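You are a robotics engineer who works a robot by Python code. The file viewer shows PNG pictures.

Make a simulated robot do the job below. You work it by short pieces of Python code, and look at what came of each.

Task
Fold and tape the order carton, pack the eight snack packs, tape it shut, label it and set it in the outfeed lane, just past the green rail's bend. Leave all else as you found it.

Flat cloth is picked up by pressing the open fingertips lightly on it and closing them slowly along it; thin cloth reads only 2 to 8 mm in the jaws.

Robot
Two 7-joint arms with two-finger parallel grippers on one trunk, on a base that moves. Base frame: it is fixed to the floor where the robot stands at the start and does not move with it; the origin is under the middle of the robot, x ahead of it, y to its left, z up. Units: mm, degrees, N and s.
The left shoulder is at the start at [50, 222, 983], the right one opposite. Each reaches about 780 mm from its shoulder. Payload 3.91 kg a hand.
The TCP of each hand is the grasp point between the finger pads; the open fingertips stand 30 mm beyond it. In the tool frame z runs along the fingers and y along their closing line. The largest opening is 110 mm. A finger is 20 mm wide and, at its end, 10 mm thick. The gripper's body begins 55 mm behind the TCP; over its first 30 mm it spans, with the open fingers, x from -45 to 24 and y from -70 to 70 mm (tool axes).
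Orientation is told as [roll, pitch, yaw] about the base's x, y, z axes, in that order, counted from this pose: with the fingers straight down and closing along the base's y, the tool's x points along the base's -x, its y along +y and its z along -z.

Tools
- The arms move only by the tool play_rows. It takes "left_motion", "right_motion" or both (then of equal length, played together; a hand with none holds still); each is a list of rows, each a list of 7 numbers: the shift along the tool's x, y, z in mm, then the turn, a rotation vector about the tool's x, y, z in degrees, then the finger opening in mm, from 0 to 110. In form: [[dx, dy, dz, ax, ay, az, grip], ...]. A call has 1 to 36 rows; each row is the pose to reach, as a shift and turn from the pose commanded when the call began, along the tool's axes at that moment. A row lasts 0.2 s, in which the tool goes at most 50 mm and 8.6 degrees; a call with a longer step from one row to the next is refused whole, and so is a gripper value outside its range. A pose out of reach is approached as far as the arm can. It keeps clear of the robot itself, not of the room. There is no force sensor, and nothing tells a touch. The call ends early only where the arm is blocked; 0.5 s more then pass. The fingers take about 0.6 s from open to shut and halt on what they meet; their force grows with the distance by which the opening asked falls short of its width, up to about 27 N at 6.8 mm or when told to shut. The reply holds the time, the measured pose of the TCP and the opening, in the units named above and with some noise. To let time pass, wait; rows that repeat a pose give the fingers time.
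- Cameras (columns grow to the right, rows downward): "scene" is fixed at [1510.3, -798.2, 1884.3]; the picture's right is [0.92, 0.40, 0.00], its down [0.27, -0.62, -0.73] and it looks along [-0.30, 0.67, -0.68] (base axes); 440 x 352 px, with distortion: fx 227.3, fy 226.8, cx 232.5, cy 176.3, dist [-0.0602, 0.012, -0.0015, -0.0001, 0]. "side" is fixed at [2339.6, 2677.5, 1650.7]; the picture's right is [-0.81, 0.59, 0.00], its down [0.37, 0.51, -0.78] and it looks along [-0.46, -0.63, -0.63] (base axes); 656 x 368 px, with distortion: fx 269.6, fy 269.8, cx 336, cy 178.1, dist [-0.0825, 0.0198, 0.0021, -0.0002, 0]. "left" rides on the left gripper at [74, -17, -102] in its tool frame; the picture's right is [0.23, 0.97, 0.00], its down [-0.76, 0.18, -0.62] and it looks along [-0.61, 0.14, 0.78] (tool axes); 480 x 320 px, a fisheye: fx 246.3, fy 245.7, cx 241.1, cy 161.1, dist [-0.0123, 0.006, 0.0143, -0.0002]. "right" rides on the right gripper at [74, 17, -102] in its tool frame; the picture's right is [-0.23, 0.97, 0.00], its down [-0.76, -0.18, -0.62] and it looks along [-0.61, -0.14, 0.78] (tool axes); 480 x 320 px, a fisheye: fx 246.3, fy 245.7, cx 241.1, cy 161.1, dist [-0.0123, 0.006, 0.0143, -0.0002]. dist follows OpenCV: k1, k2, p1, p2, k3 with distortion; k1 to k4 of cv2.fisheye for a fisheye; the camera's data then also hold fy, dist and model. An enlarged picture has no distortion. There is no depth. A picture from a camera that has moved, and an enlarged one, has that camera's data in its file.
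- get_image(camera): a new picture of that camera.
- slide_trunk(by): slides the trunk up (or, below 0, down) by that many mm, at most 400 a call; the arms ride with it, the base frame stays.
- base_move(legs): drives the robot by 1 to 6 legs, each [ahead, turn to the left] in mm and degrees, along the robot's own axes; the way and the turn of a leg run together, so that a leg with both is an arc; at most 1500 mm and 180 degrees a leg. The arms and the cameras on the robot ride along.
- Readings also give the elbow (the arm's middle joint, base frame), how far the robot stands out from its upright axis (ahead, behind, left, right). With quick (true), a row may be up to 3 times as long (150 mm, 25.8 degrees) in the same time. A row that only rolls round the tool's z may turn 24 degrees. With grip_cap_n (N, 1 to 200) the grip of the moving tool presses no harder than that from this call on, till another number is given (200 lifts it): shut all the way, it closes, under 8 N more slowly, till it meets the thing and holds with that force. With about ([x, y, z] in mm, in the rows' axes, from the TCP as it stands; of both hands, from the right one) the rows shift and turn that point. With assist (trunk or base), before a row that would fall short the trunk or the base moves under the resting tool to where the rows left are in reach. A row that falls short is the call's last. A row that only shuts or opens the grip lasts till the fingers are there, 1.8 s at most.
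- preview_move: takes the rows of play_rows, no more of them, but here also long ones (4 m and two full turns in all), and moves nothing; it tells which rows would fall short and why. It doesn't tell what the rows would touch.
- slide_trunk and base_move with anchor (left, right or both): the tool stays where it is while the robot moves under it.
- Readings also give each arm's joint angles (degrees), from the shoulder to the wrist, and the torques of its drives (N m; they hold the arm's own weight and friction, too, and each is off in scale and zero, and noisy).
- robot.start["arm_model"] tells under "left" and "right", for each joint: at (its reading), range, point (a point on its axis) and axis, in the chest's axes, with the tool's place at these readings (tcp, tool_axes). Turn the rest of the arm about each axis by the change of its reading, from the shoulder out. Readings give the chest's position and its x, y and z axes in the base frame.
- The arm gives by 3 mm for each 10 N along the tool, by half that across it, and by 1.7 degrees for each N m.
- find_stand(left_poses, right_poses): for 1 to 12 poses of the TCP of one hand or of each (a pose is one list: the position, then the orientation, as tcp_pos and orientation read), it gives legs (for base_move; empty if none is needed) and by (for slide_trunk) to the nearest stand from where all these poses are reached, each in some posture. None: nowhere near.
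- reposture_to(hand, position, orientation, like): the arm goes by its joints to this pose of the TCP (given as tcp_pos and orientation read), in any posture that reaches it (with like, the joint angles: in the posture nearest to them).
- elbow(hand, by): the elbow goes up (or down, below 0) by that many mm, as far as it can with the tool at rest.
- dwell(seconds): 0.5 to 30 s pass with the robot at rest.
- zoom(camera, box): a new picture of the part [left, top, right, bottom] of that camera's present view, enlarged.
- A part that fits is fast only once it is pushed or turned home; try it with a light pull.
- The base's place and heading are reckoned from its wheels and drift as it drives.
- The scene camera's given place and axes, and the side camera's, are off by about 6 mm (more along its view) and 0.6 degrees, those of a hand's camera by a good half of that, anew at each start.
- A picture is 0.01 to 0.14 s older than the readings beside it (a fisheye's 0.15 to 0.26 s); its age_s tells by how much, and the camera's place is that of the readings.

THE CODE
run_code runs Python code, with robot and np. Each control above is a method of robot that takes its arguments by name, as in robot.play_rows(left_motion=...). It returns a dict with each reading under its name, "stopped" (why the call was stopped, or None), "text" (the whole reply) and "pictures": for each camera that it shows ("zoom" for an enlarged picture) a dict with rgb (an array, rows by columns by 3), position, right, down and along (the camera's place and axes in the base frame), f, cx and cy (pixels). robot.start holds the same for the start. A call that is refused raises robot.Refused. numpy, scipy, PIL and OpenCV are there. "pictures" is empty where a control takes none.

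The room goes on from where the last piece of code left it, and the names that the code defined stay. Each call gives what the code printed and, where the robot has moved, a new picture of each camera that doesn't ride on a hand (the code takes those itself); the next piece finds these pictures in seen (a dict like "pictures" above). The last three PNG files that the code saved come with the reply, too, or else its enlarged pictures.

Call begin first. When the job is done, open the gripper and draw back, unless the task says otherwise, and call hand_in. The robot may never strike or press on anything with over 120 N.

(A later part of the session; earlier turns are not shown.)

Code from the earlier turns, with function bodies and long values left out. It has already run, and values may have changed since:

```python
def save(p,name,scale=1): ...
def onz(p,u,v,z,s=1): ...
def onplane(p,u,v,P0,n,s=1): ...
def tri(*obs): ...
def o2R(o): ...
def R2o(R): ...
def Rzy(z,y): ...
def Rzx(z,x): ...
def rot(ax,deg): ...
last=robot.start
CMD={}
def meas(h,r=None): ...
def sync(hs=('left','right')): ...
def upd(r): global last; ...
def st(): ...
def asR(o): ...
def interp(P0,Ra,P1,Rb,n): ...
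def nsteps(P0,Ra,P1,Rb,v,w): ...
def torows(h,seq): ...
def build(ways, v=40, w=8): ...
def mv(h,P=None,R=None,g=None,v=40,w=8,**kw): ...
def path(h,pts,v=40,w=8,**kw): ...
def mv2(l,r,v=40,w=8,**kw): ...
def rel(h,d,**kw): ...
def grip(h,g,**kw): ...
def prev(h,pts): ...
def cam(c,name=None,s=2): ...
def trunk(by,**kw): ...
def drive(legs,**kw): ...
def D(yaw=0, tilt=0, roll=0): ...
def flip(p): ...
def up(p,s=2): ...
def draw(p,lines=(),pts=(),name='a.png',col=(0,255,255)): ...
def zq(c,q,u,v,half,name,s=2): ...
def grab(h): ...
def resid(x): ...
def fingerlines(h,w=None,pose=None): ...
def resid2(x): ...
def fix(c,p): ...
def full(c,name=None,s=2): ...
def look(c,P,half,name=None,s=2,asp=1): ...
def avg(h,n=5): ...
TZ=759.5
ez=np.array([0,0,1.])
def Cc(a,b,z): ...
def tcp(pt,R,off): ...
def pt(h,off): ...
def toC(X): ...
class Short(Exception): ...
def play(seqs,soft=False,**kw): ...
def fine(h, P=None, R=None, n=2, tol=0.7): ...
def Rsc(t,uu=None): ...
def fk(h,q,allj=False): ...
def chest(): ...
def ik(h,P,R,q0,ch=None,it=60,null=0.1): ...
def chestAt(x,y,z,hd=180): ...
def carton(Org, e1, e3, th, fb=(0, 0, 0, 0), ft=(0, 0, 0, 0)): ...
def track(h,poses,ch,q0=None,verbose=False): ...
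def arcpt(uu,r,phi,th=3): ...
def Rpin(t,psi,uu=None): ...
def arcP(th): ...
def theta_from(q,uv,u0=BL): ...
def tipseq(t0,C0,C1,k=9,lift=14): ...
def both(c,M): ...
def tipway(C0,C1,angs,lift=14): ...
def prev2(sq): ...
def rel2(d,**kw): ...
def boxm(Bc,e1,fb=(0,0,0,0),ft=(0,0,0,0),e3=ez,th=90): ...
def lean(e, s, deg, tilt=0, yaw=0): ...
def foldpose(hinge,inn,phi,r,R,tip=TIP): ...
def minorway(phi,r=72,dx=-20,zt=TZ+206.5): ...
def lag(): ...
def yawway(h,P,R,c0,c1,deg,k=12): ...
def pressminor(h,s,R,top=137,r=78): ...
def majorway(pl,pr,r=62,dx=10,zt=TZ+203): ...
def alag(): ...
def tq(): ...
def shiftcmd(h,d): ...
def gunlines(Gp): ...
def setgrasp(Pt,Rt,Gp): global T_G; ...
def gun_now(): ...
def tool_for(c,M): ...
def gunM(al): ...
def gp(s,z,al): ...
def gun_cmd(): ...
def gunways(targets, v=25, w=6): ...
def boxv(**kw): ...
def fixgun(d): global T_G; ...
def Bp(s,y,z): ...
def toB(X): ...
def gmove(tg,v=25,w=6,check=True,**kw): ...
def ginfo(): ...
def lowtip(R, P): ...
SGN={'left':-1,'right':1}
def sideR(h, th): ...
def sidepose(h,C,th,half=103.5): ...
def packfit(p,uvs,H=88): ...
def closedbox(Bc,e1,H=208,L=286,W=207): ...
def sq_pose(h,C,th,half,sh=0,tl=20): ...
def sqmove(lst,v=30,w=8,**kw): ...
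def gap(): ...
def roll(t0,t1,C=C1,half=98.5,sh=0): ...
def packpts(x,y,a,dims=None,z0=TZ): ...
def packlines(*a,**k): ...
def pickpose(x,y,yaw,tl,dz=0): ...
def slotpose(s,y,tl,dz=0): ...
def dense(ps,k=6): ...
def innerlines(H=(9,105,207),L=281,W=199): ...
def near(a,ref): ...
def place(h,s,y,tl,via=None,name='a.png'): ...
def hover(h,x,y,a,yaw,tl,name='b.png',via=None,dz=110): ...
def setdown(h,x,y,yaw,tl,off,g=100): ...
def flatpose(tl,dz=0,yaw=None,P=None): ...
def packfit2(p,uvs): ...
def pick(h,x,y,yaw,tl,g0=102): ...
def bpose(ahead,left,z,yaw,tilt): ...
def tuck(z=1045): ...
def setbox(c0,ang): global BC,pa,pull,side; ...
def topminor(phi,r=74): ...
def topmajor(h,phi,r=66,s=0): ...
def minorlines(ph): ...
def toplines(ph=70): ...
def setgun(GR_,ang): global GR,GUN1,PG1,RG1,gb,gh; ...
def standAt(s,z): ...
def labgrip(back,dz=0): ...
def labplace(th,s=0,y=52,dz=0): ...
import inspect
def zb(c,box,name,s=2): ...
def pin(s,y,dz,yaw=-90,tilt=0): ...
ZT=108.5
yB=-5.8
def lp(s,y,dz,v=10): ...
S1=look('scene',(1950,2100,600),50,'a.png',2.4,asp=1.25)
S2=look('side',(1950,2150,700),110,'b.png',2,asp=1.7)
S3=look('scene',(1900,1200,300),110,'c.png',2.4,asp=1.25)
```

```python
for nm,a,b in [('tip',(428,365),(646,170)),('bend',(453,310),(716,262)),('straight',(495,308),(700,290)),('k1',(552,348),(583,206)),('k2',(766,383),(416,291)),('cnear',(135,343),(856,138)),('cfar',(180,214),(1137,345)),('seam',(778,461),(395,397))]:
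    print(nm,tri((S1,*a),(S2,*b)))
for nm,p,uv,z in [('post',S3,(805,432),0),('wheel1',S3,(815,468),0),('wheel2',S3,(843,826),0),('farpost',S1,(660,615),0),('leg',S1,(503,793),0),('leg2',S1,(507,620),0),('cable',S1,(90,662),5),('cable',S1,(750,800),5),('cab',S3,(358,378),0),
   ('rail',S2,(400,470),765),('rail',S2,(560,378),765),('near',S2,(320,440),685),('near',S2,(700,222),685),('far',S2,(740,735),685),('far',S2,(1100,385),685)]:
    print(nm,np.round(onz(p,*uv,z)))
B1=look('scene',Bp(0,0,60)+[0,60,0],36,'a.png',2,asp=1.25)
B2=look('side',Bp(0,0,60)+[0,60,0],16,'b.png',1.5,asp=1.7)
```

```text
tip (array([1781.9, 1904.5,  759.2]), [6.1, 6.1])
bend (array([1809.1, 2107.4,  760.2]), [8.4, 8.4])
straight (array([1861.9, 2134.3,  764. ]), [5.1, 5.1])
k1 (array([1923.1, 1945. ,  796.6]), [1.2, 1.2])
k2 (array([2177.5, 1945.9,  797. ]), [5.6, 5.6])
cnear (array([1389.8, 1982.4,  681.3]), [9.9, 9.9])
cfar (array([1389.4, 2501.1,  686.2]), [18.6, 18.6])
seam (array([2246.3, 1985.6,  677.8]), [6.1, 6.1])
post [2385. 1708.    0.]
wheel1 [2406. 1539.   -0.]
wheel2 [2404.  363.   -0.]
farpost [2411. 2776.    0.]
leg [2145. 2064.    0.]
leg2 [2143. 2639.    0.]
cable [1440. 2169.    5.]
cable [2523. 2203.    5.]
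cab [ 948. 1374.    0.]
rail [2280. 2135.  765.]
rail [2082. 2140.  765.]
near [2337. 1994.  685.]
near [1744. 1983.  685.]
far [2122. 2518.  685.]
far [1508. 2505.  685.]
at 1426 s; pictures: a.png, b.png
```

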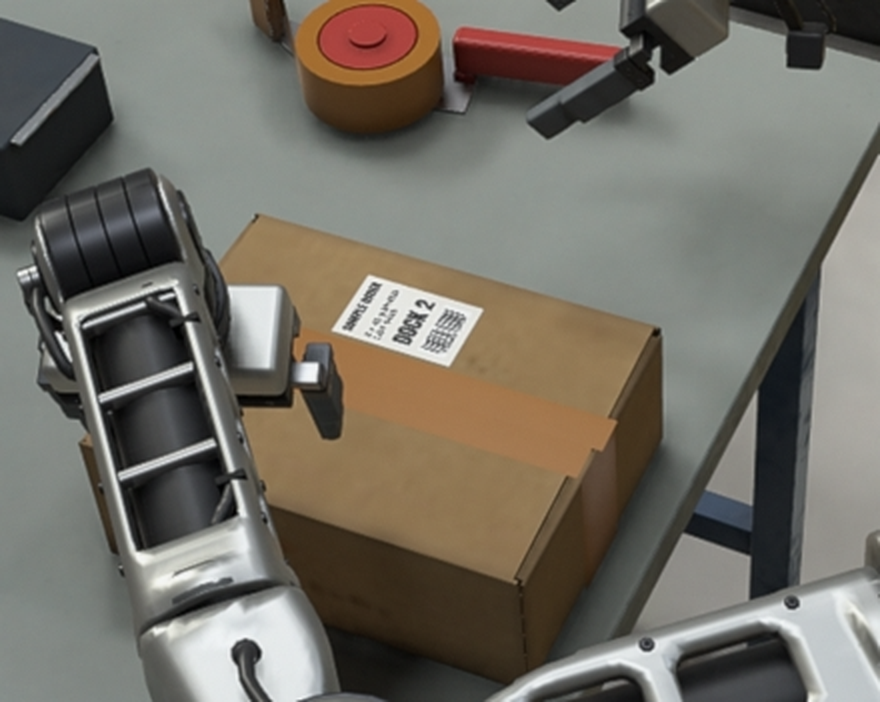

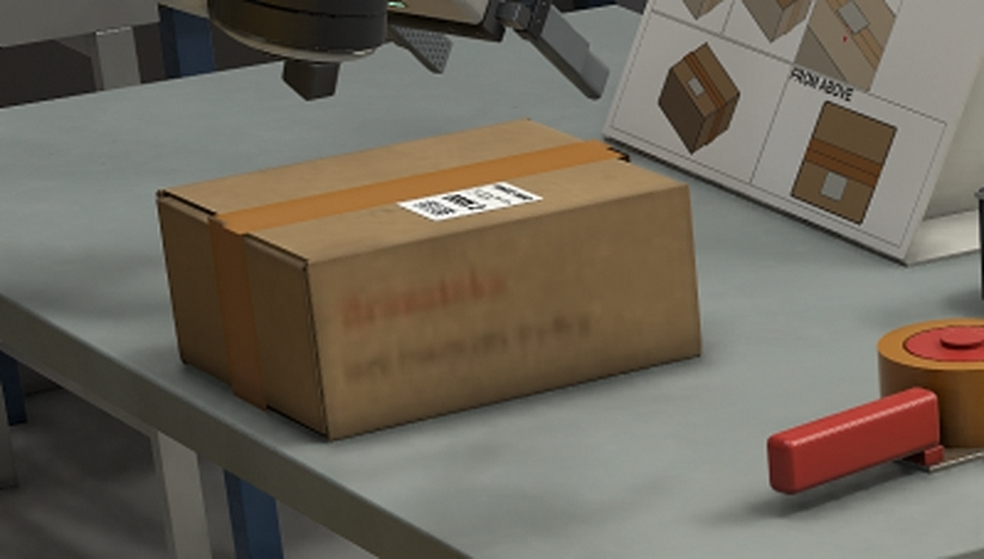

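```python
cs={}
for nm,a,b in [('farR',(257,214),(688,185)),('nearR',(660,332),(309,264)),('nearL',(520,584),(158,194))]:
    print(nm,tri((B1,*a),(B2,*b)), np.round(onz(B1,*a,866)), np.round(onz(B2,*b,866)))
print([np.round(Bp(s+5,y,106)) for s,y in((-143,103),(143,103),(143,-103))])
def sq2(h,C,yaw,half,al=40,be=35,sh=10):
    # C: centre of the grip line; yaw: direction of the box's long axis toward the robot
    a=np.radians(yaw); pl=np.array([np.cos(a),np.sin(a),0]); sd=np.cross(ez,pl)
    n=-SGN[h]*sd; A,B=np.radians(al),np.radians(be)
    w=-pl*np.sin(B)-ez*np.cos(B)
    z=n*np.cos(A)+w*np.sin(A); x=-w*np.cos(A)+n*np.sin(A)
    R=Rzx(z,x); Pc=C+pl*sh-n*half
    return (Pc-R@[10,0,30],R,110)
print(SGN)
C0=Bp(5,0,62)
for h in('left','right'):
    ps=[CMD[h][:2],sq2(h,C0+[0,0,90],yB,140)[:2],sq2(h,C0,yB,125)[:2],sq2(h,C0,yB,99)[:2],sq2(h,C0+[0,0,80],yB,99)[:2]]
    r=track(h,dense(ps,5),chest()); print(h,r[0],np.round(r[1][-1]))
    for cz in (1090,1130,1170):
      for d in (580,620,650):
        ch=chestAt(0,0,cz,175+0); Cc=np.array([np.cos(np.radians(175))*d,np.sin(np.radians(175))*d,688+62])
        rr=track(h,dense([sq2(h,Cc+[0,0,150],-5,99)[:2],sq2(h,Cc,-5,99)[:2],sq2(h,Cc,-5,125)[:2]],4),ch,r[1][-1])
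        print('  ',cz,d,rr[0],np.round(rr[1][-1]))
```

```text
farR (array([858.5,  34. , 870.1]), [6.6, 6.6]) [848.  42. 866.] [864.  33. 866.]
nearR (array([1138.7,   50.1,  867.8]), [2.8, 2.8]) [1135.   53.  866.] [1141.   48.  866.]
nearL (array([1143.2, -154.9,  865.4]), [3.0, 3.0]) [1140. -154.  866.] [1149. -149.  866.]
[array([871.,  79., 866.]), array([1156.,   50.,  866.]), array([1135., -155.,  866.])]
{'left': -1, 'right': 1}
left [ 0.  37.4] [ 31.  47. -41. 102.  89. -46.  96.]
   1090 580 [ 0.  52.6] [ 34.  30. -33.  69.  92. -56.  71.]
   1090 620 [ 0.  45.9] [ 42.  23. -31.  53.  92. -59.  64.]
   1090 650 [ 0. 35.] [ 50.  17. -30.  37.  92. -62.  56.]
   1130 580 [ 0.  48.7] [ 33.  26. -31.  61.  92. -55.  62.]
   1130 620 [ 0.  41.2] [ 42.  19. -29.  43.  92. -59.  54.]
   1130 650 [ 0.  14.3] [ 55.  11. -25.  16.  92. -62.  40.]
   1170 580 [ 0. 44.] [ 33.  21. -28.  50.  93. -56.  53.]
   1170 620 [ 0.  23.9] [ 46.  13. -24.  26.  93. -59.  41.]
   1170 650 [25.7 18. ] [ 50.  11. -28.  20.  96. -59.  39.]
right [0.  8.2] [ 31.  49. -44. 104.  88. -43.  99.]
   1090 580 [ 0. 53.] [ 34.  30. -33.  69.  93. -55.  71.]
   1090 620 [ 0.  46.2] [ 42.  24. -32.  53.  92. -59.  64.]
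   1090 650 [ 0. 35.] [ 50.  18. -30.  37.  92. -61.  56.]
   1130 580 [ 0.  49.1] [ 33.  26. -31.  61.  93. -55.  62.]
   1130 620 [ 0.  41.2] [ 42.  19. -29.  43.  93. -59.  54.]
   1130 650 [ 0.  14.2] [ 55.  11. -25.  16.  93. -62.  40.]
   1170 580 [ 0.  44.2] [ 33.  21. -28.  50.  93. -56.  53.]
   1170 620 [ 0.  23.9] [ 46.  13. -25.  26.  93. -59.  41.]
   1170 650 [25.8 18. ] [ 50.  11. -28.  20.  96. -59.  39.]
at 1426 s; pictures: none, as the robot has not moved
```

```python
def sqm(lst,v=30,w=8,**kw):
    return play(build([{h:sq2(h,*s) for h in('left','right')} for s in lst],v,w),**kw)
def tips(h):
    return [np.round(toB(pt(h,[10,y,30])),1) for y in(-60,60)]
sqm([(C0+[0,0,110],yB,145)],v=30,w=7); st()
sqm([(C0,yB,128)],v=20); st(); lag()
print(tips('left'),tips('right'))
pl_=full('left','a.png',2); pr_=full('right','b.png',2)
look('side',Bp(0,0,100)+[0,0,0],30,'c.png',1.5,asp=1.7);
```

```text
left [1001.8 -212.8  941.7] [ -47.1   39.  -129.9] w 109.8 q [ 65.1  64.  -83.4 102.  123.8 -30.6  79.7] elb [1270.3 -544.8 1114. ]
right [1036.8  134.3  940.7] [ 47.6  39.1 118.7] w 110.2 q [ 52.5  63.8 -68.3 104.1 113.1 -33.   87.3] elb [1367.   411.4 1087.2]
t 1430.2 base [1498.1, -77.8, 175.0] chest [1498.0, -82.2, 1171.0] trunk [-411.0, 71.0] out [551.0, 293.0, 545.0, 549.0]
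left [1002.2 -196.3  829.7] [ -47.2   38.9 -130.1] w 109.8 q [ 50.5  54.2 -80.9  89.6 129.9 -25.4  61.5] elb [1257.2 -515.8 1050.3]
right [1034.6  117.2  830.4] [ 47.7  38.9 118.8] w 110.2 q [ 41.1  53.9 -69.   91.7 117.8 -27.   69.8] elb [1357.6  384.3 1030.1]
t 1431.9 base [1498.1, -77.7, 175.0] chest [1497.8, -82.0, 1169.6] trunk [-411.0, 71.0] out [551.0, 293.0, 517.0, 521.0]
[array([ -35.7, -128.2,   94.9]), array([  62.9, -128.5,   26.4])] [array([ 63.2, 128. ,  26.9]), array([-35., 128.,  96.])]
at 1432 s; pictures: scene, side, a.png, b.png, c.png
```

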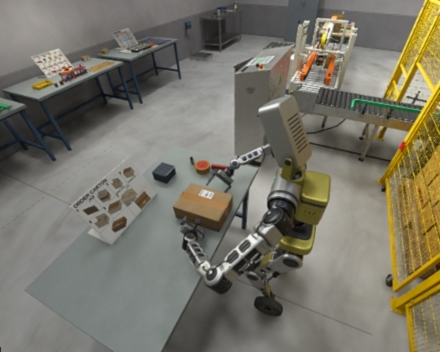

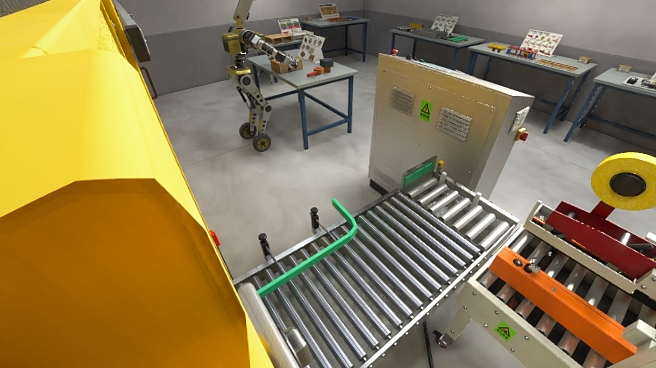

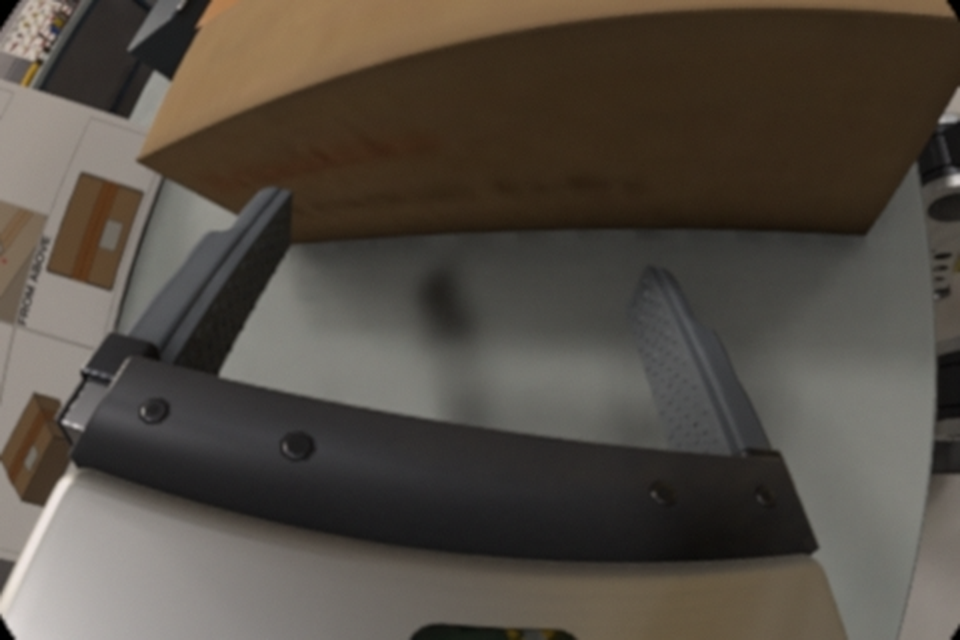

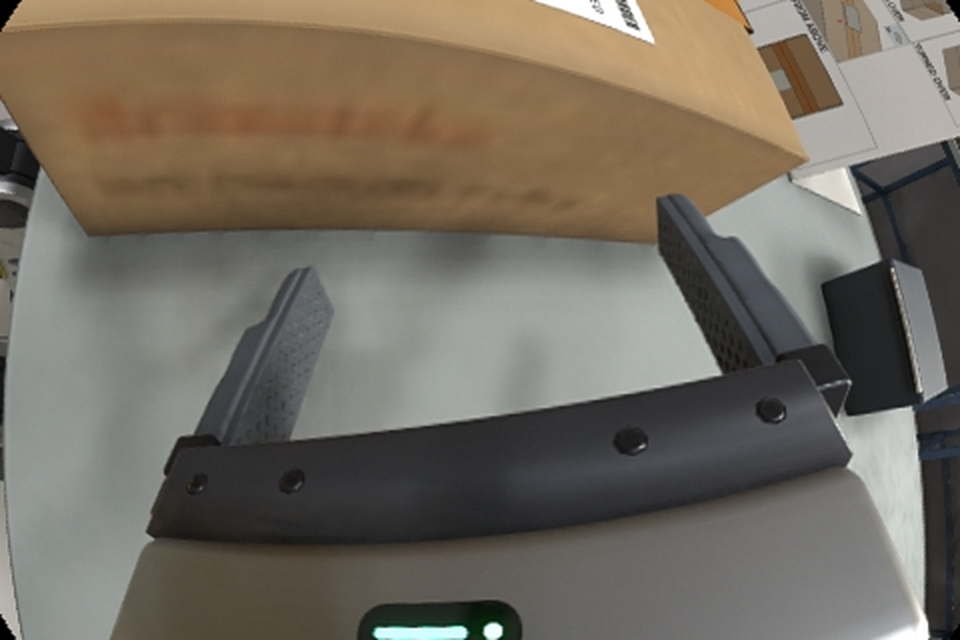

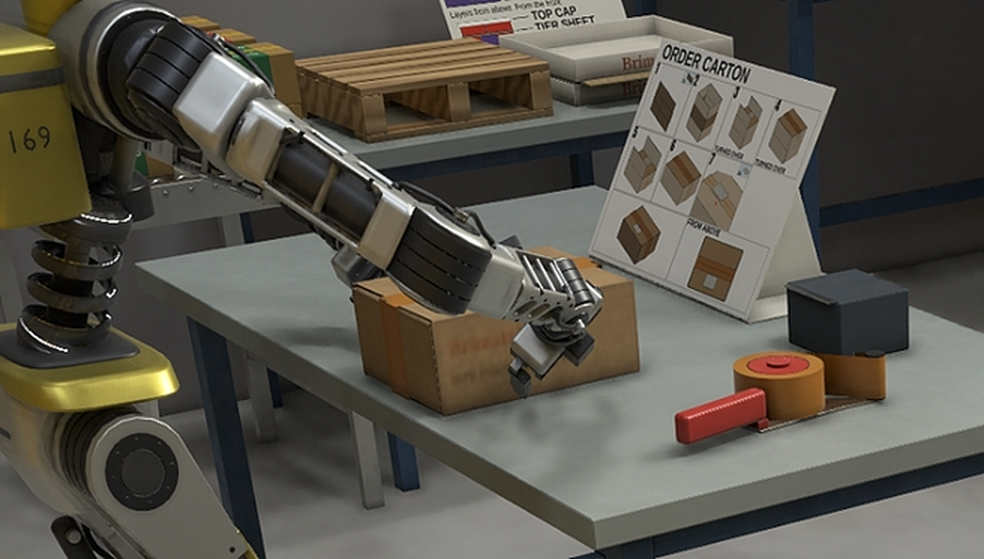

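```python
for p,L in((pl_,[((865,234),0),((600,229),0),((295,243),0),((139,160),106)]),(pr_,[((90,236),0),((400,229),0),((655,243),0),((809,157),106)])):
    print([np.round(toB(onz(p,*uv,TZ+z)),1) for uv,z in L])
for h in('left','right'): upd(robot.elbow(hand=h,by=-110))
sync(); st()
```

```text
[array([ 141.1, -101.9,    0. ]), array([  36. , -102.2,    0. ]), array([-133., -101.,    0.]), array([-129.2, -102.7,  106. ])]
[array([145.2, 100.3,   0. ]), array([17.1, 99.4,  0. ]), array([-131. ,   98.8,    0. ]), array([-131.3,   98.4,  106. ])]
left [1002.9 -195.7  831. ] [ -47.1   39.  -130.1] w 109.8 q [ 17.6  36.6 -26.1  89.7  88.  -53.7  76.7] elb [1321.8 -458.4  941.7]
right [1034.6  117.7  831.8] [ 47.7  38.9 118.8] w 110.2 q [ 12.8  31.  -17.4  91.9  80.9 -58.3  77.7] elb [1405.5  298.6  923.9]
t 1435.5 base [1498.1, -77.7, 175.0] chest [1497.0, -81.4, 1169.8] trunk [-411.0, 71.0] out [551.0, 293.0, 464.0, 439.0]
at 1436 s; pictures: scene, side
```

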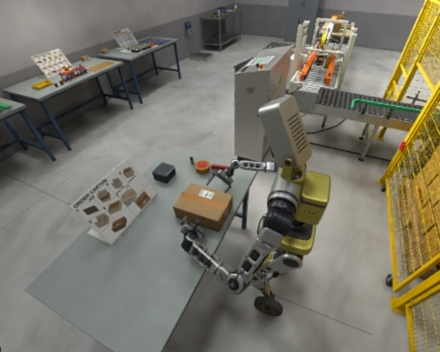

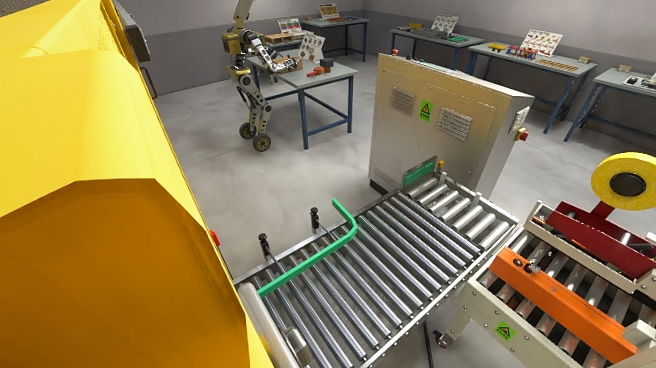

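```python
C0=Bp(5,-1.2,61)
def gp():
    a=pt('left',[10,0,30]); b=pt('right',[10,0,30]); return round(np.linalg.norm(b-a)/2,1),np.round((a+b)/2,1)
sqm([(C0,yB,110)],v=10); print(110,gp())
for hf in (105,102,99.5,97.5):
    sqm([(C0,yB,hf)],v=3); g=gp(); print(hf,g,tips('left'),tips('right'))
    if g[0]-hf>4.3: break
HF=hf
look('left',Bp(-35,-103,95),50,'a.png',1.5); look('right',Bp(-35,103,95),50,'b.png',1.5);
```

```text
110 (np.float64(109.6), array([1013.7,  -41. ,  819.6]))
105 (np.float64(105.4), array([1013.3,  -40.3,  819.6])) [array([ -33.3, -106.8,   95.9]), array([  64.6, -106.8,   26.4])] [array([ 64.6, 104.1,  24.9]), array([-34. , 103.9,  93.2])]
102 (np.float64(104.1), array([1013.2,  -39.4,  819.3])) [array([ -33.7, -104.7,   95.5]), array([  64.1, -104.5,   26. ])] [array([ 64.8, 104. ,  24.9]), array([-34.1, 103.2,  92.9])]
note: right off by [-0.2  4.3 -1.2]
99.5 (np.float64(103.6), array([1012.6,  -39.7,  819.6])) [array([ -33.9, -104.7,   95.4]), array([  64. , -104.5,   26. ])] [array([ 63.7, 102.7,  25.5]), array([-35.1, 102.6,  93.6])]
note: left off by [-0.4 -5.8 -0.2]
note: right off by [-0.   6.2 -1.2]
97.5 (np.float64(103.6), array([1012.5,  -39.7,  819.6])) [array([ -34. , -104.8,   95.5]), array([  63.9, -104.3,   26. ])] [array([ 63.7, 102.7,  25.4]), array([-35.1, 102.5,  93.5])]
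at 1439 s; pictures: scene, side, a.png, b.png
```

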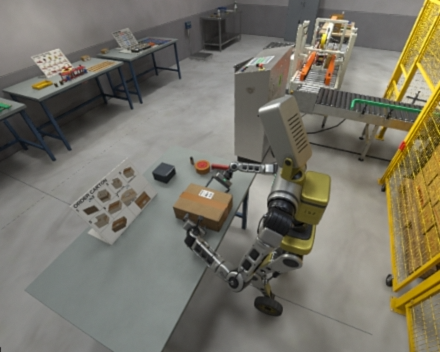

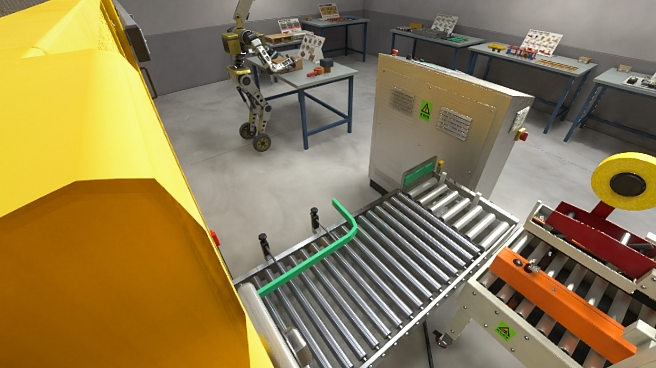

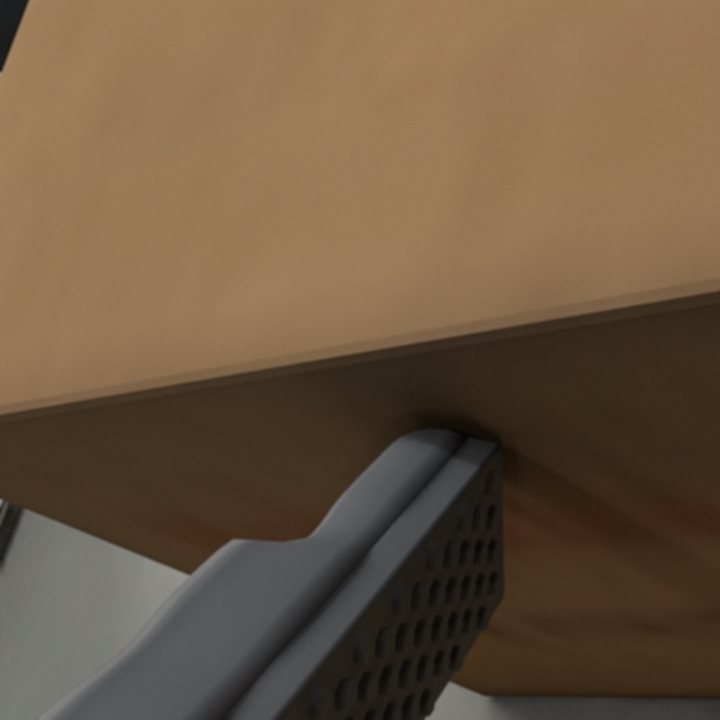

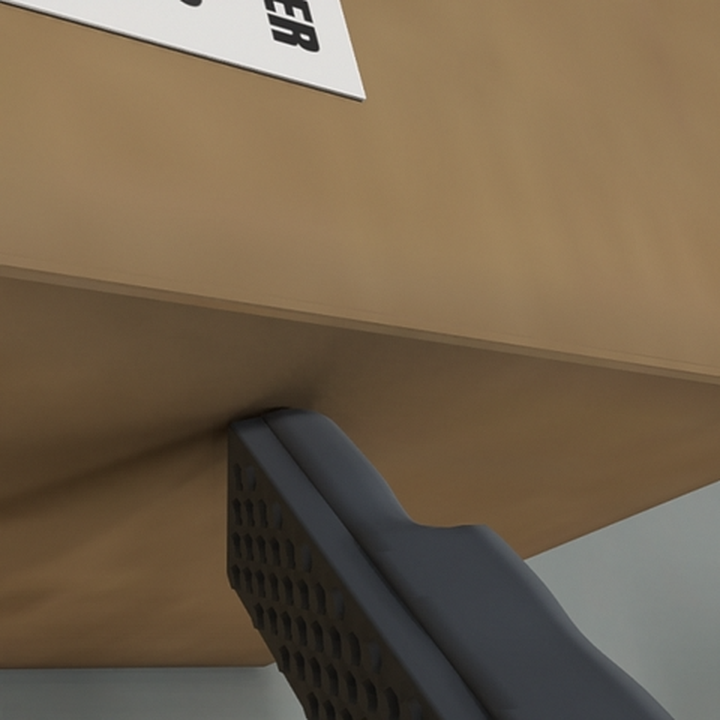

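```python
HF=98
sqm([(C0+[0,0,9],yB,HF)],v=4); print(gp())
def boxview(n1='a.png',n2='b.png'):
    a=full('left',None,2); b=full('right',None,2); return a,b
def shiftpx(p,q):
    import cv2
    g1=cv2.cvtColor(p['rgb'],cv2.COLOR_RGB2GRAY).astype(np.float32); g2=cv2.cvtColor(q['rgb'],cv2.COLOR_RGB2GRAY).astype(np.float32)
    return cv2.phaseCorrelate(g1,g2)
def lab(name=None):
    q=fix('right',robot.zoom(camera='right',box=[250,0,420,120])['pictures']['zoom']); q=up(q,1.5)
    if name: save(q,name)
    return q
h0=lab('a.png'); upd(robot.dwell(seconds=6)); h1=lab('b.png'); print(shiftpx(h0,h1),gp())
look('side',Bp(0,0,60),16,'c.png',1.5,asp=1.7);
```

```text
note: left off by [-1.3 -5.2 -3. ]
note: right off by [-0.6  6.  -4.1]
(np.float64(103.8), array([1011.7,  -39.5,  825.6]))
((-0.13240865563727766, -0.03532551633162484), 0.8500052706989242) (np.float64(103.7), array([1012.2,  -40. ,  826.1]))
at 1446 s; pictures: scene, side, a.png, b.png, c.png
```

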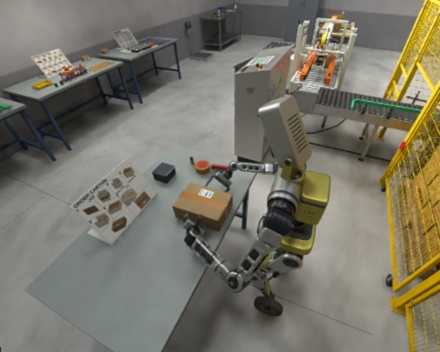

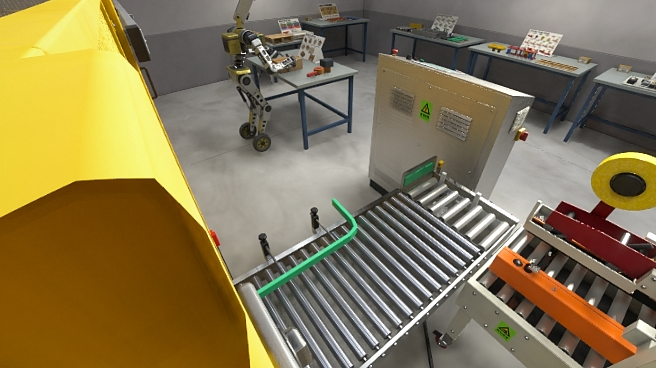

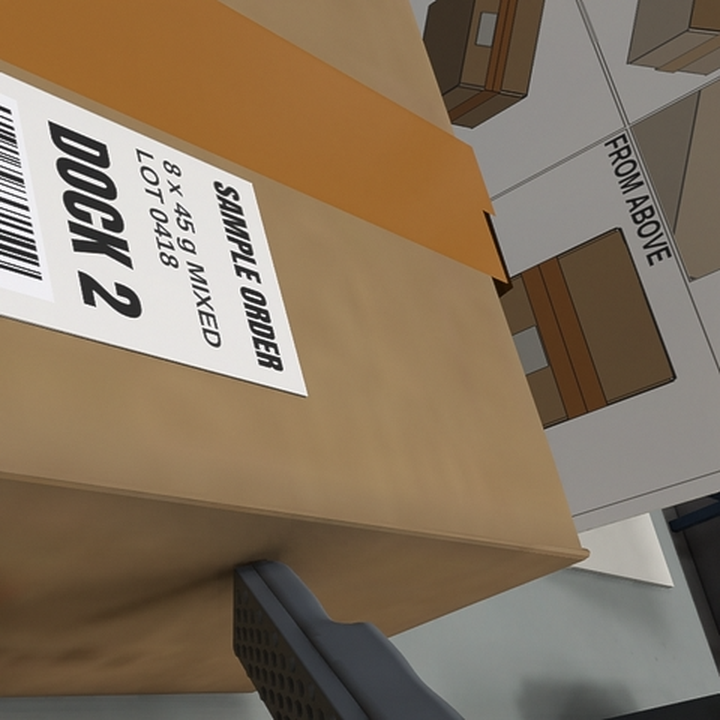

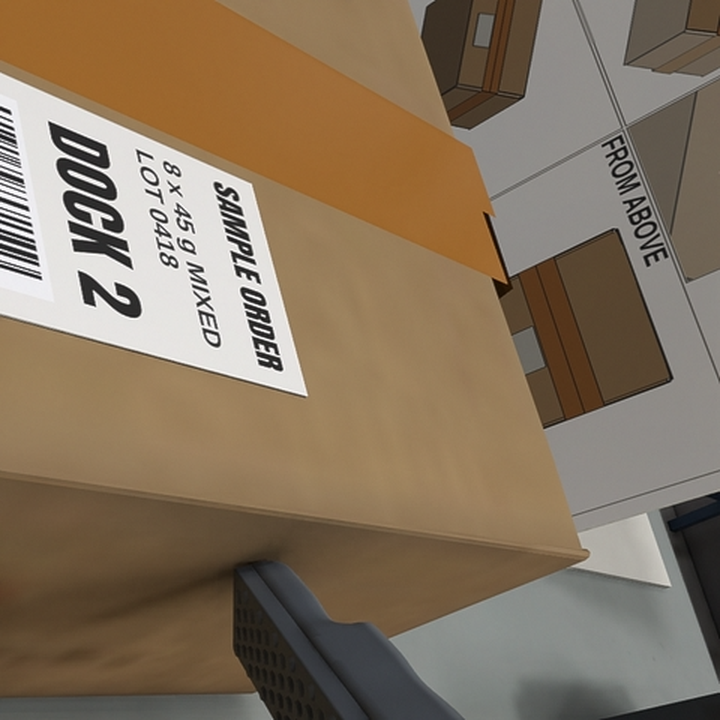

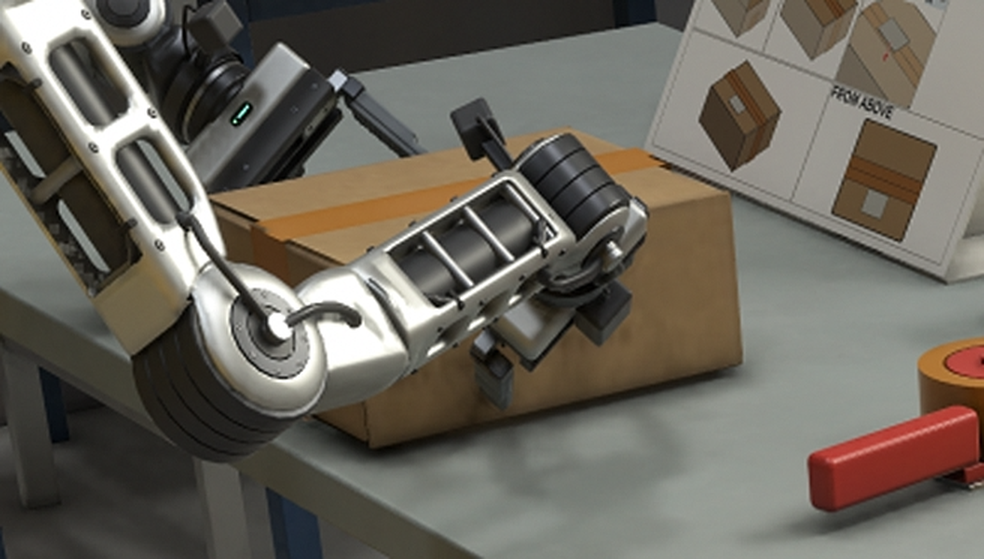

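```python
HB={'C':C0+[0,0,9],'yaw':yB}
def drive2(legs):
    b0=np.array(last['robot x, y, heading']); m0=gp()[1]
    r=upd(robot.base_move(legs=legs)); b1=np.array(last['robot x, y, heading'])
    d=(b1[2]-b0[2]+180)%360-180; Rz=rot([0,0,1],d)
    T=lambda P: Rz@(np.array(P)-[b0[0],b0[1],0])+[b1[0],b1[1],0]
    for h in('left','right'): CMD[h]=(T(CMD[h][0]),Rz@CMD[h][1])+tuple(CMD[h][2:])
    HB['C']=T(HB['C']); HB['yaw']+=d
    print('stopped',r['stopped'],'base',b1,'gap',gp(),'drift',np.round(gp()[1]-T(m0),1))
    return r
tq=lambda: [np.round(last[k],1) for k in last if 'torq' in k]
print(tq())
r=drive2([[15,0]]); print(tq()); lag()
h1=lab('b.png'); print(shiftpx(h0,h1))
print(r['text'][:600])
```

```text
[array([10.4, -3. ,  2.6,  8. ,  1.9,  0.6,  0.1]), array([10.2, -1.7,  1.3,  8.1,  2.4,  0.7, -0. ])]
stopped None base [1480.4  -82.3  175.1] gap (np.float64(103.9), array([993.7, -38.9, 824.7])) drift [-0.7  6.5 -1.4]
[array([10.6, -3. ,  2.3,  7.7,  2. ,  0.5,  0.1]), array([10.3, -2. ,  1.2,  7.9,  2.4,  0.6, -0.1])]
((-0.11013581759817725, 0.35197265281135515), 0.7010932150004823)
t: 1446.4
left_tcp_pos: [987.0, -172.1, 835.0]
left_orientation: [-47.3, 38.4, -129.3]
left_width: 109.9
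left_joint angles: [18.0, 35.1, -28.0, 92.6, 82.7, -51.6, 82.2]
left_joint torques: [10.6, -2.99, 2.28, 7.69, 2.0, 0.46, 0.12]
left_elbow: [1306.2, -452.8, 937.5]
right_tcp_pos: [1014.0, 92.8, 834.3]
right_orientation: [46.0, 38.5, 117.4]
right_width: 110.2
right_joint angles: [14.0, 29.1, -20.1, 94.2, 75.3, -57.6, 83.8]
right_joint torques: [10.26, -1.97, 1.18, 7.9, 2.4, 0.62, -0.08]
right_elbow: [1380.9, 290.4, 919.2]
trunk travel left (down, up): [-411.0, 71.0]
robot x, y, heading: [1480
at 1446 s; pictures: scene, side, b.png
```

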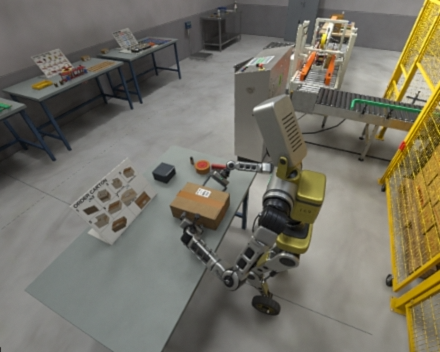

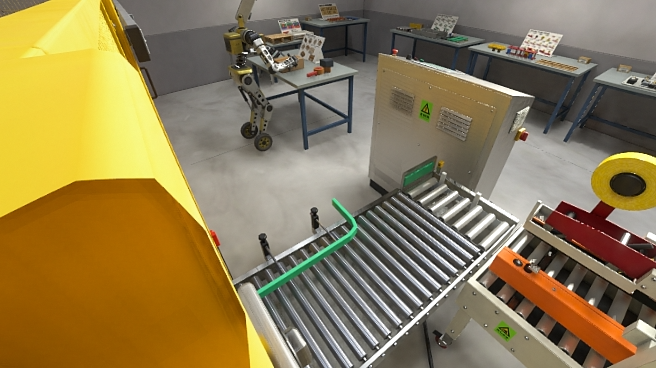

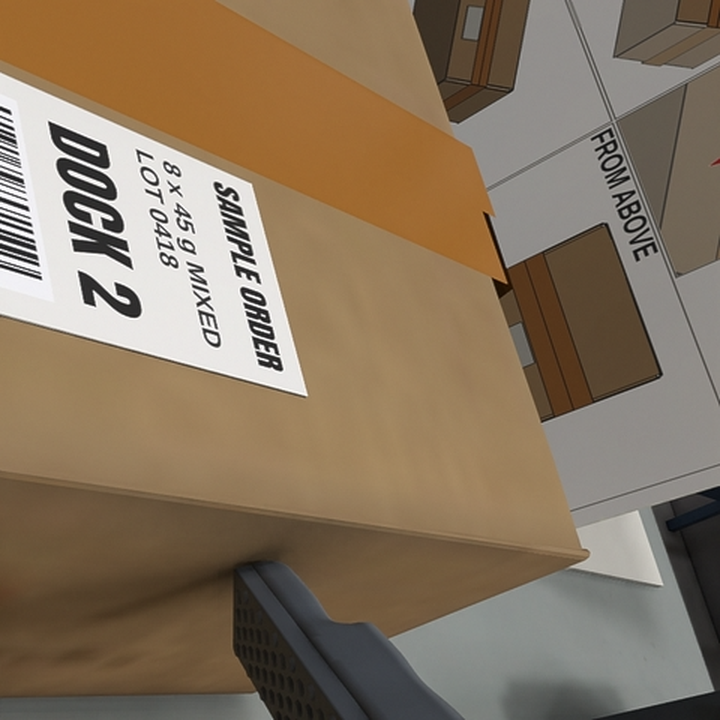

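```python
def fixdrift(d):
    d=np.array([d[0],d[1],0.])
    for h in('left','right'): CMD[h]=(CMD[h][0]+d,)+tuple(CMD[h][1:])
    HB['C']=HB['C']+d
fixdrift([-0.7,6.5])
def drive2(legs):
    b0=np.array(last['robot x, y, heading']); m0=gp()[1]
    r=upd(robot.base_move(legs=legs)); b1=np.array(last['robot x, y, heading'])
    d=(b1[2]-b0[2]+180)%360-180; Rz=rot([0,0,1],d); m1=gp()[1]
    T=lambda P: Rz@(np.array(P)-[m0[0],m0[1],0])+[m1[0],m1[1],0]
    for h in('left','right'): CMD[h]=(T(CMD[h][0]),Rz@CMD[h][1])+tuple(CMD[h][2:])
    HB['C']=T(HB['C']); HB['yaw']+=d
    print('stopped',r['stopped'],'base',b1,'gap',gp(),'dz',round(m1[2]-m0[2],1))
    return r
def carry(dC=(0,0,0),dyaw=0,half=None,v=15):
    global HF
    if half: HF=half
    HB['C']=HB['C']+np.array(dC,float); HB['yaw']+=dyaw
    sqm([(HB['C'],HB['yaw'],HF)],v=v,w=3); print(gp(),HB)
carry((0,0,0),half=97.5)
carry((0,0,85),v=12); print(tq())
drive2([[-210,0]]); h1=lab('b.png'); print(tq()); st()
```

```text
note: left off by [ 1.1 -5.9 -3.2]
note: right off by [ 2.8  5.5 -4. ]
(np.float64(103.5), array([996. , -39.1, 825.5])) {'C': array([984.4, -38. , 829.5]), 'yaw': np.float64(-5.7000000000000055)}
note: left off by [ 1.  -6.2 -2.7]
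note: right off by [ 1.6  4.1 -4.5]
(np.float64(102.9), array([995.4, -39.9, 910.4])) {'C': array([984.4, -38. , 914.5]), 'yaw': np.float64(-5.7000000000000055)}
[array([10.8, -1.9,  3.1,  7.3,  2.1,  1.1,  0. ]), array([11. , -1.9,  1.8,  7.5,  2.4,  1.5, -0. ])]
stopped None base [1690.6  -96.6  175. ] gap (np.float64(103.4), array([1206. ,  -60.2,  911. ])) dz 0.6
[array([10.6, -2.6,  2.9,  7.2,  2.1,  1.1,  0.1]), array([10.9, -1.5,  1.9,  7.6,  2.5,  1.5, -0. ])]
left [1200.3 -192.8  922.1] [ -47.3   38.  -128.9] w 109.9 q [ 23.3  39.6 -25.8 103.5  80.9 -57.8  96.8] elb [1498.4 -491.6  962.6]
right [1225.6   71.1  919.8] [ 46.1  38.4 117.6] w 110.2 q [ 19.4  32.6 -18.4 104.8  73.9 -64.9  97.9] elb [1568.2  287.7  934.4]
t 1451.0 base [1690.6, -96.6, 175.0] chest [1690.9, -100.2, 1169.0] trunk [-411.0, 71.0] out [551.0, 293.0, 479.0, 448.0]
at 1451 s; pictures: scene, side, b.png
```

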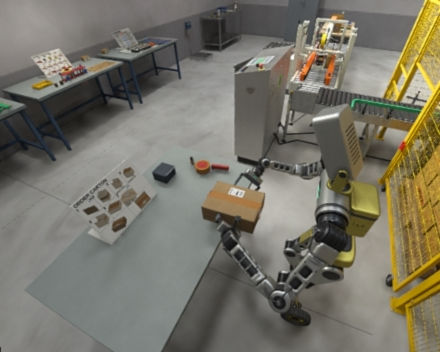

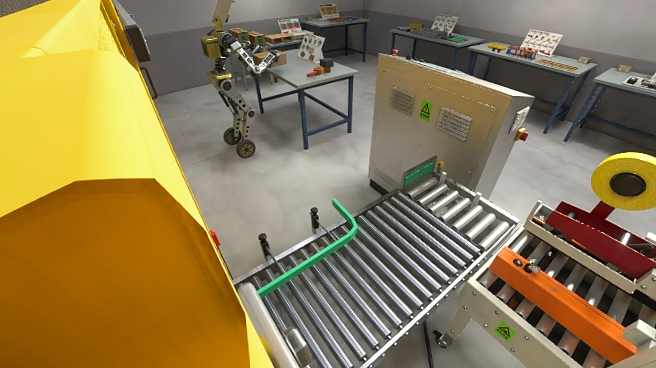

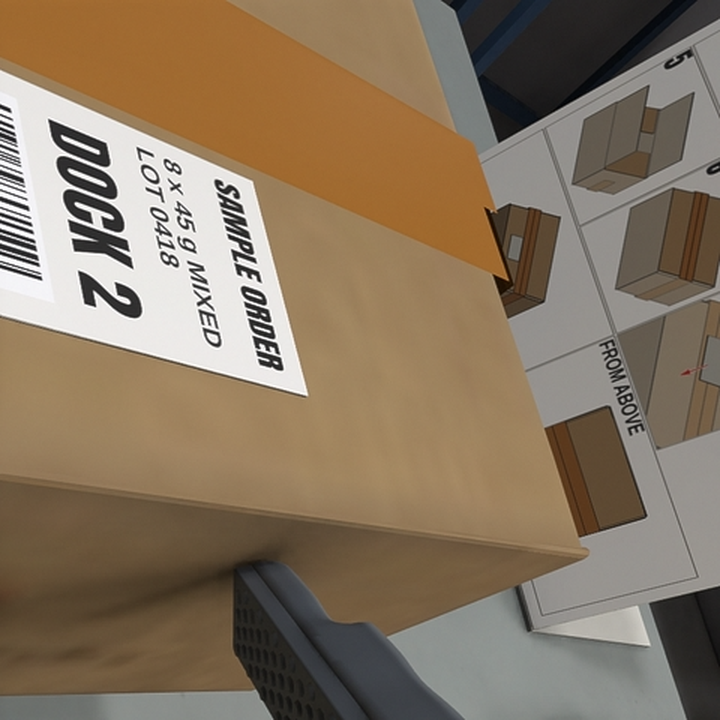

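```python
drive2([[0,-100]]); st()
def fw():
    hd=np.radians(last['robot x, y, heading'][2]); return np.array([np.cos(hd),np.sin(hd),0])
def ahead():
    b=last['robot x, y, heading']; d=HB['C']-[b[0],b[1],0]; return np.round([d@fw(),d@np.cross(ez,fw()),HB['C'][2],(HB['yaw']+180-b[2]+180)%360-180],1)
print(ahead())
carry(fw()*90,v=12); print(ahead()); st(); print(tq())
drive2([[700,0]]); h1=lab('a.png'); print(tq())
full('scene','b.png',2); full('side','c.png',2);
```

```text
stopped None base [1691.3  -95.    74.7] gap (np.float64(103.4), array([1819.2,  372.2,  910.8])) dz -0.2
left [1689.6  401.4  921.9] [-47.3  38.1 130.4] w 109.9 q [ 23.4  39.6 -25.9 103.6  80.8 -57.9  96.9] elb [1340.4  162.1  960.7]
right [1944.7  329.5  919.8] [45.9 38.  16.6] w 110.2 q [ 19.5  32.7 -18.6 105.1  73.1 -64.9  98.6] elb [2098.   -51.8  934.6]
t 1470.3 base [1691.3, -95.0, 74.7] chest [1691.4, -98.6, 1169.0] trunk [-411.0, 71.0] out [551.0, 293.0, 479.0, 448.0]
[495.5  -1.1 914.5  -0.8]
note: left off by [-8.9  0.3 -0.3]
note: right off by [ 5.  -2.3 -4.2]
(np.float64(104.8), array([1842.2,  459.1,  911.7])) {'C': array([1846.8,  469.4,  914.5]), 'yaw': np.float64(-106.1)}
[585.5  -1.1 914.5  -0.8]
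left [1711.4  488.9  923.7] [-47.3  38.1 130.4] w 109.8 q [ 38.7  29.5 -28.8  79.   83.3 -62.4  85.9] elb [1405.2  217.3  976.3]
right [1969.1  415.9  919.8] [45.9 38.  16.7] w 110.2 q [ 35.6  24.8 -22.2  80.6  75.2 -66.7  88.3] elb [2077.    29.9  960.1]
t 1472.9 base [1691.3, -95.0, 74.7] chest [1691.3, -99.0, 1169.0] trunk [-411.0, 71.0] out [640.0, 293.0, 431.0, 408.0]
[array([12.4,  2.3,  5.1,  4. ,  0.5,  0.6,  0.2]), array([12. ,  3.1,  4.1,  4.6,  0.6,  0.6, -0. ])]
stopped None base [1881.8  565.    73.3] gap (np.float64(103.8), array([2045. , 1122.3,  911. ])) dz -0.7
[array([12.6,  2.1,  4.9,  3.8,  0.4,  0.6,  0.2]), array([12.3,  2.6,  4.1,  4.4,  0.6,  0.5, -0. ])]
at 1494 s; pictures: scene, side, a.png, b.png, c.png
```

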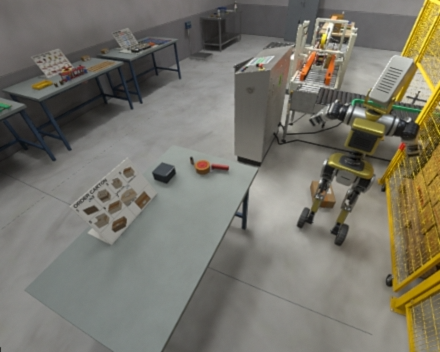

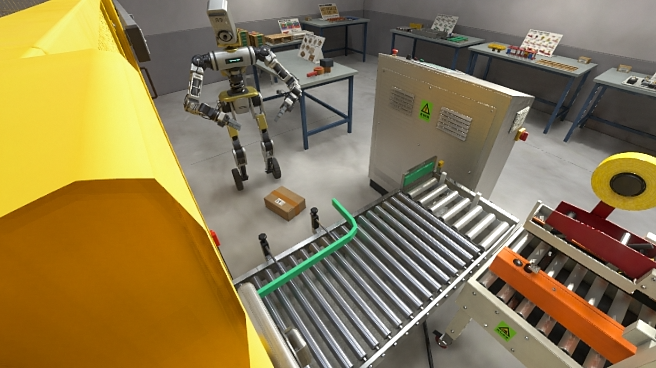

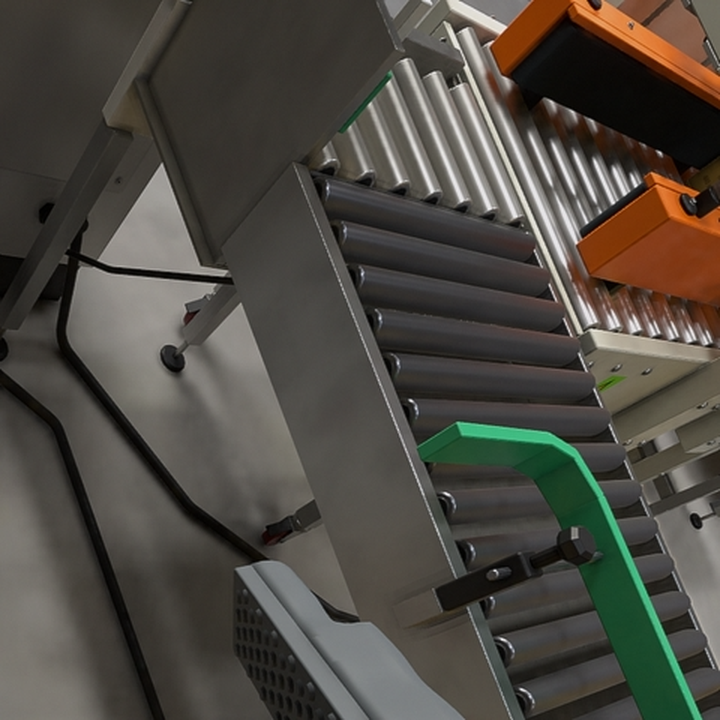

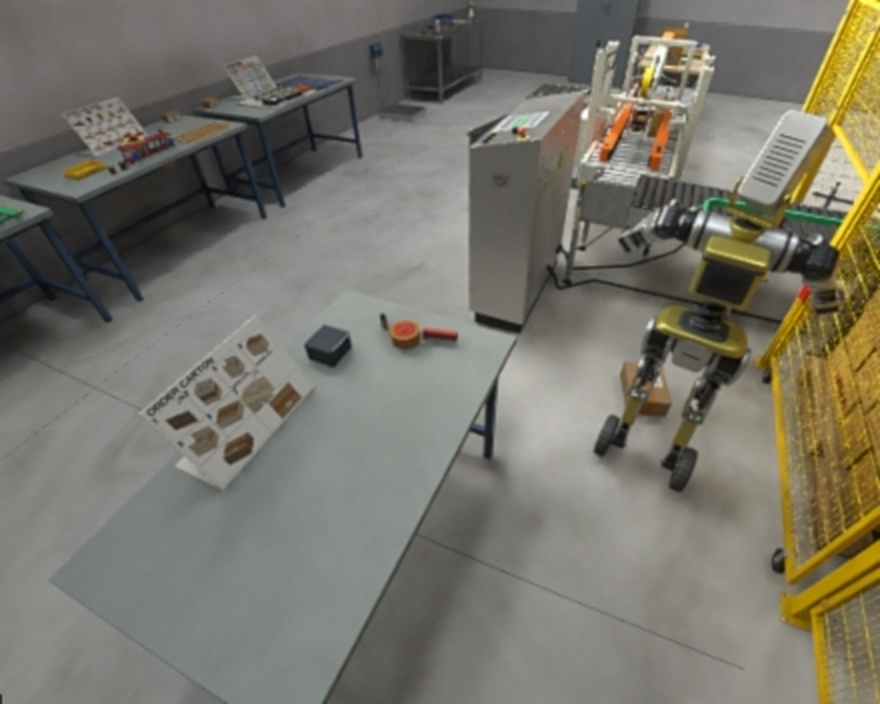

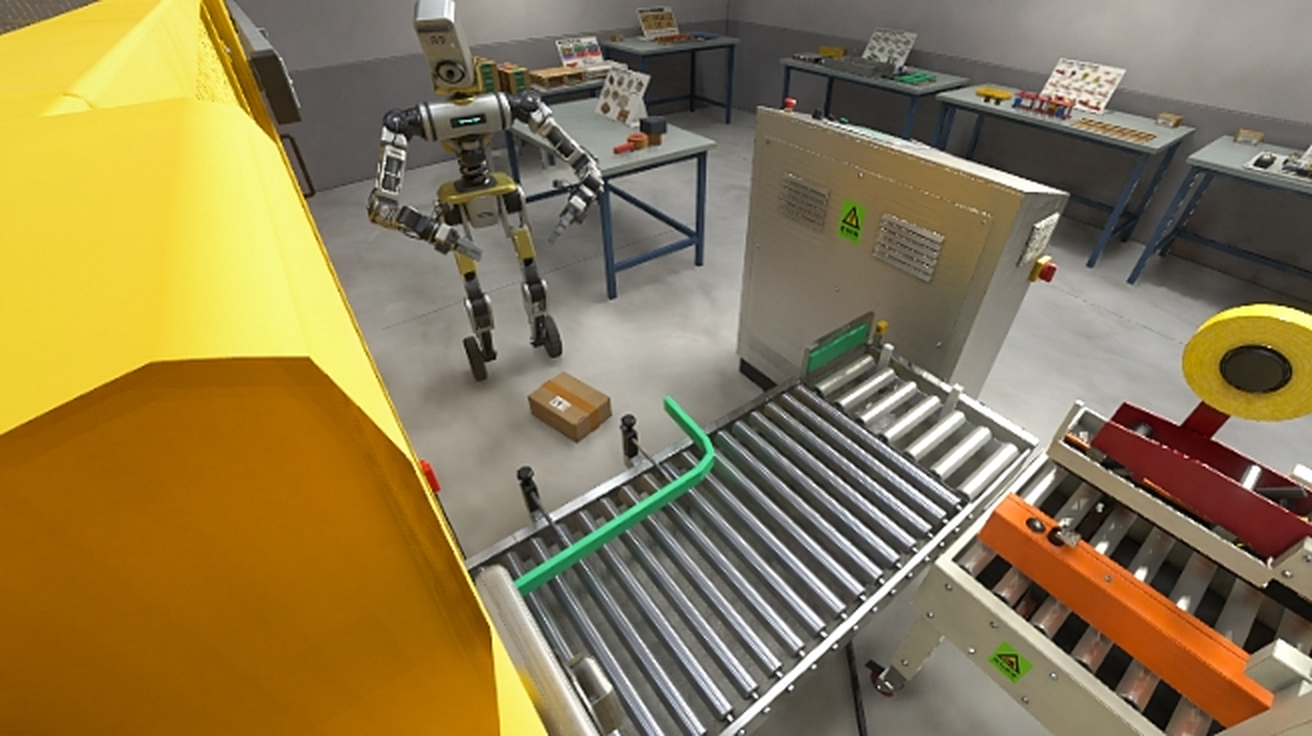

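```python
st()
F2=look('side',(1830,1200,50),24,'a.png',2,asp=1.5)
F1=look('scene',(1830,1200,50),22,'b.png',2,asp=1.25)
print({k:v for k,v in last.items() if k not in('pictures','text')})
```

```text
left [1915.9 1154.8  922.6] [-47.3  38.  129.1] w 109.8 q [ 38.7  29.5 -28.8  78.8  83.3 -62.4  85.8] elb [1605.1  889.4  976.4]
right [2169.8 1076.3  919.6] [45.9 37.9 15.1] w 110.2 q [ 35.6  24.8 -22.2  80.6  75.2 -66.7  88.3] elb [2275.3  685.6  955.8]
t 1493.6 base [1881.8, 565.0, 73.3] chest [1883.2, 567.9, 1169.0] trunk [-411.0, 71.0] out [641.0, 293.0, 431.0, 408.0]
{'stopped': None, 't': 1493.6, 'left_tcp_pos': [1915.9, 1154.8, 922.6], 'left_orientation': [-47.3, 38.0, 129.1], 'left_width': 109.8, 'left_joint angles': [38.7, 29.5, -28.8, 78.8, 83.3, -62.4, 85.8], 'left_joint torques': [12.64, 2.07, 4.91, 3.76, 0.39, 0.63, 0.19], 'left_elbow': [1605.1, 889.4, 976.4], 'right_tcp_pos': [2169.8, 1076.3, 919.6], 'right_orientation': [45.9, 37.9, 15.1], 'right_width': 110.2, 'right_joint angles': [35.6, 24.8, -22.2, 80.6, 75.2, -66.7, 88.3], 'right_joint torques': [12.31, 2.62, 4.08, 4.44, 0.61, 0.54, -0.05], 'right_elbow': [2275.3, 685.6, 955.8], 'trunk travel left (down, up)': [-411.0, 71.0], 'robot x, y, heading': [1881.8, 565.0, 73.3], 'stands out': [641.0, 293.0, 431.0, 408.0], 'chest position': [1883.2, 567.9, 1169.0], 'chest axes': [[0.2859, 0.9583, -0.0002], [-0.9583, 0.2859, 0.0001], [0.0001, 0.0002, 1.0]]}
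at 1494 s; pictures: a.png, b.png
```

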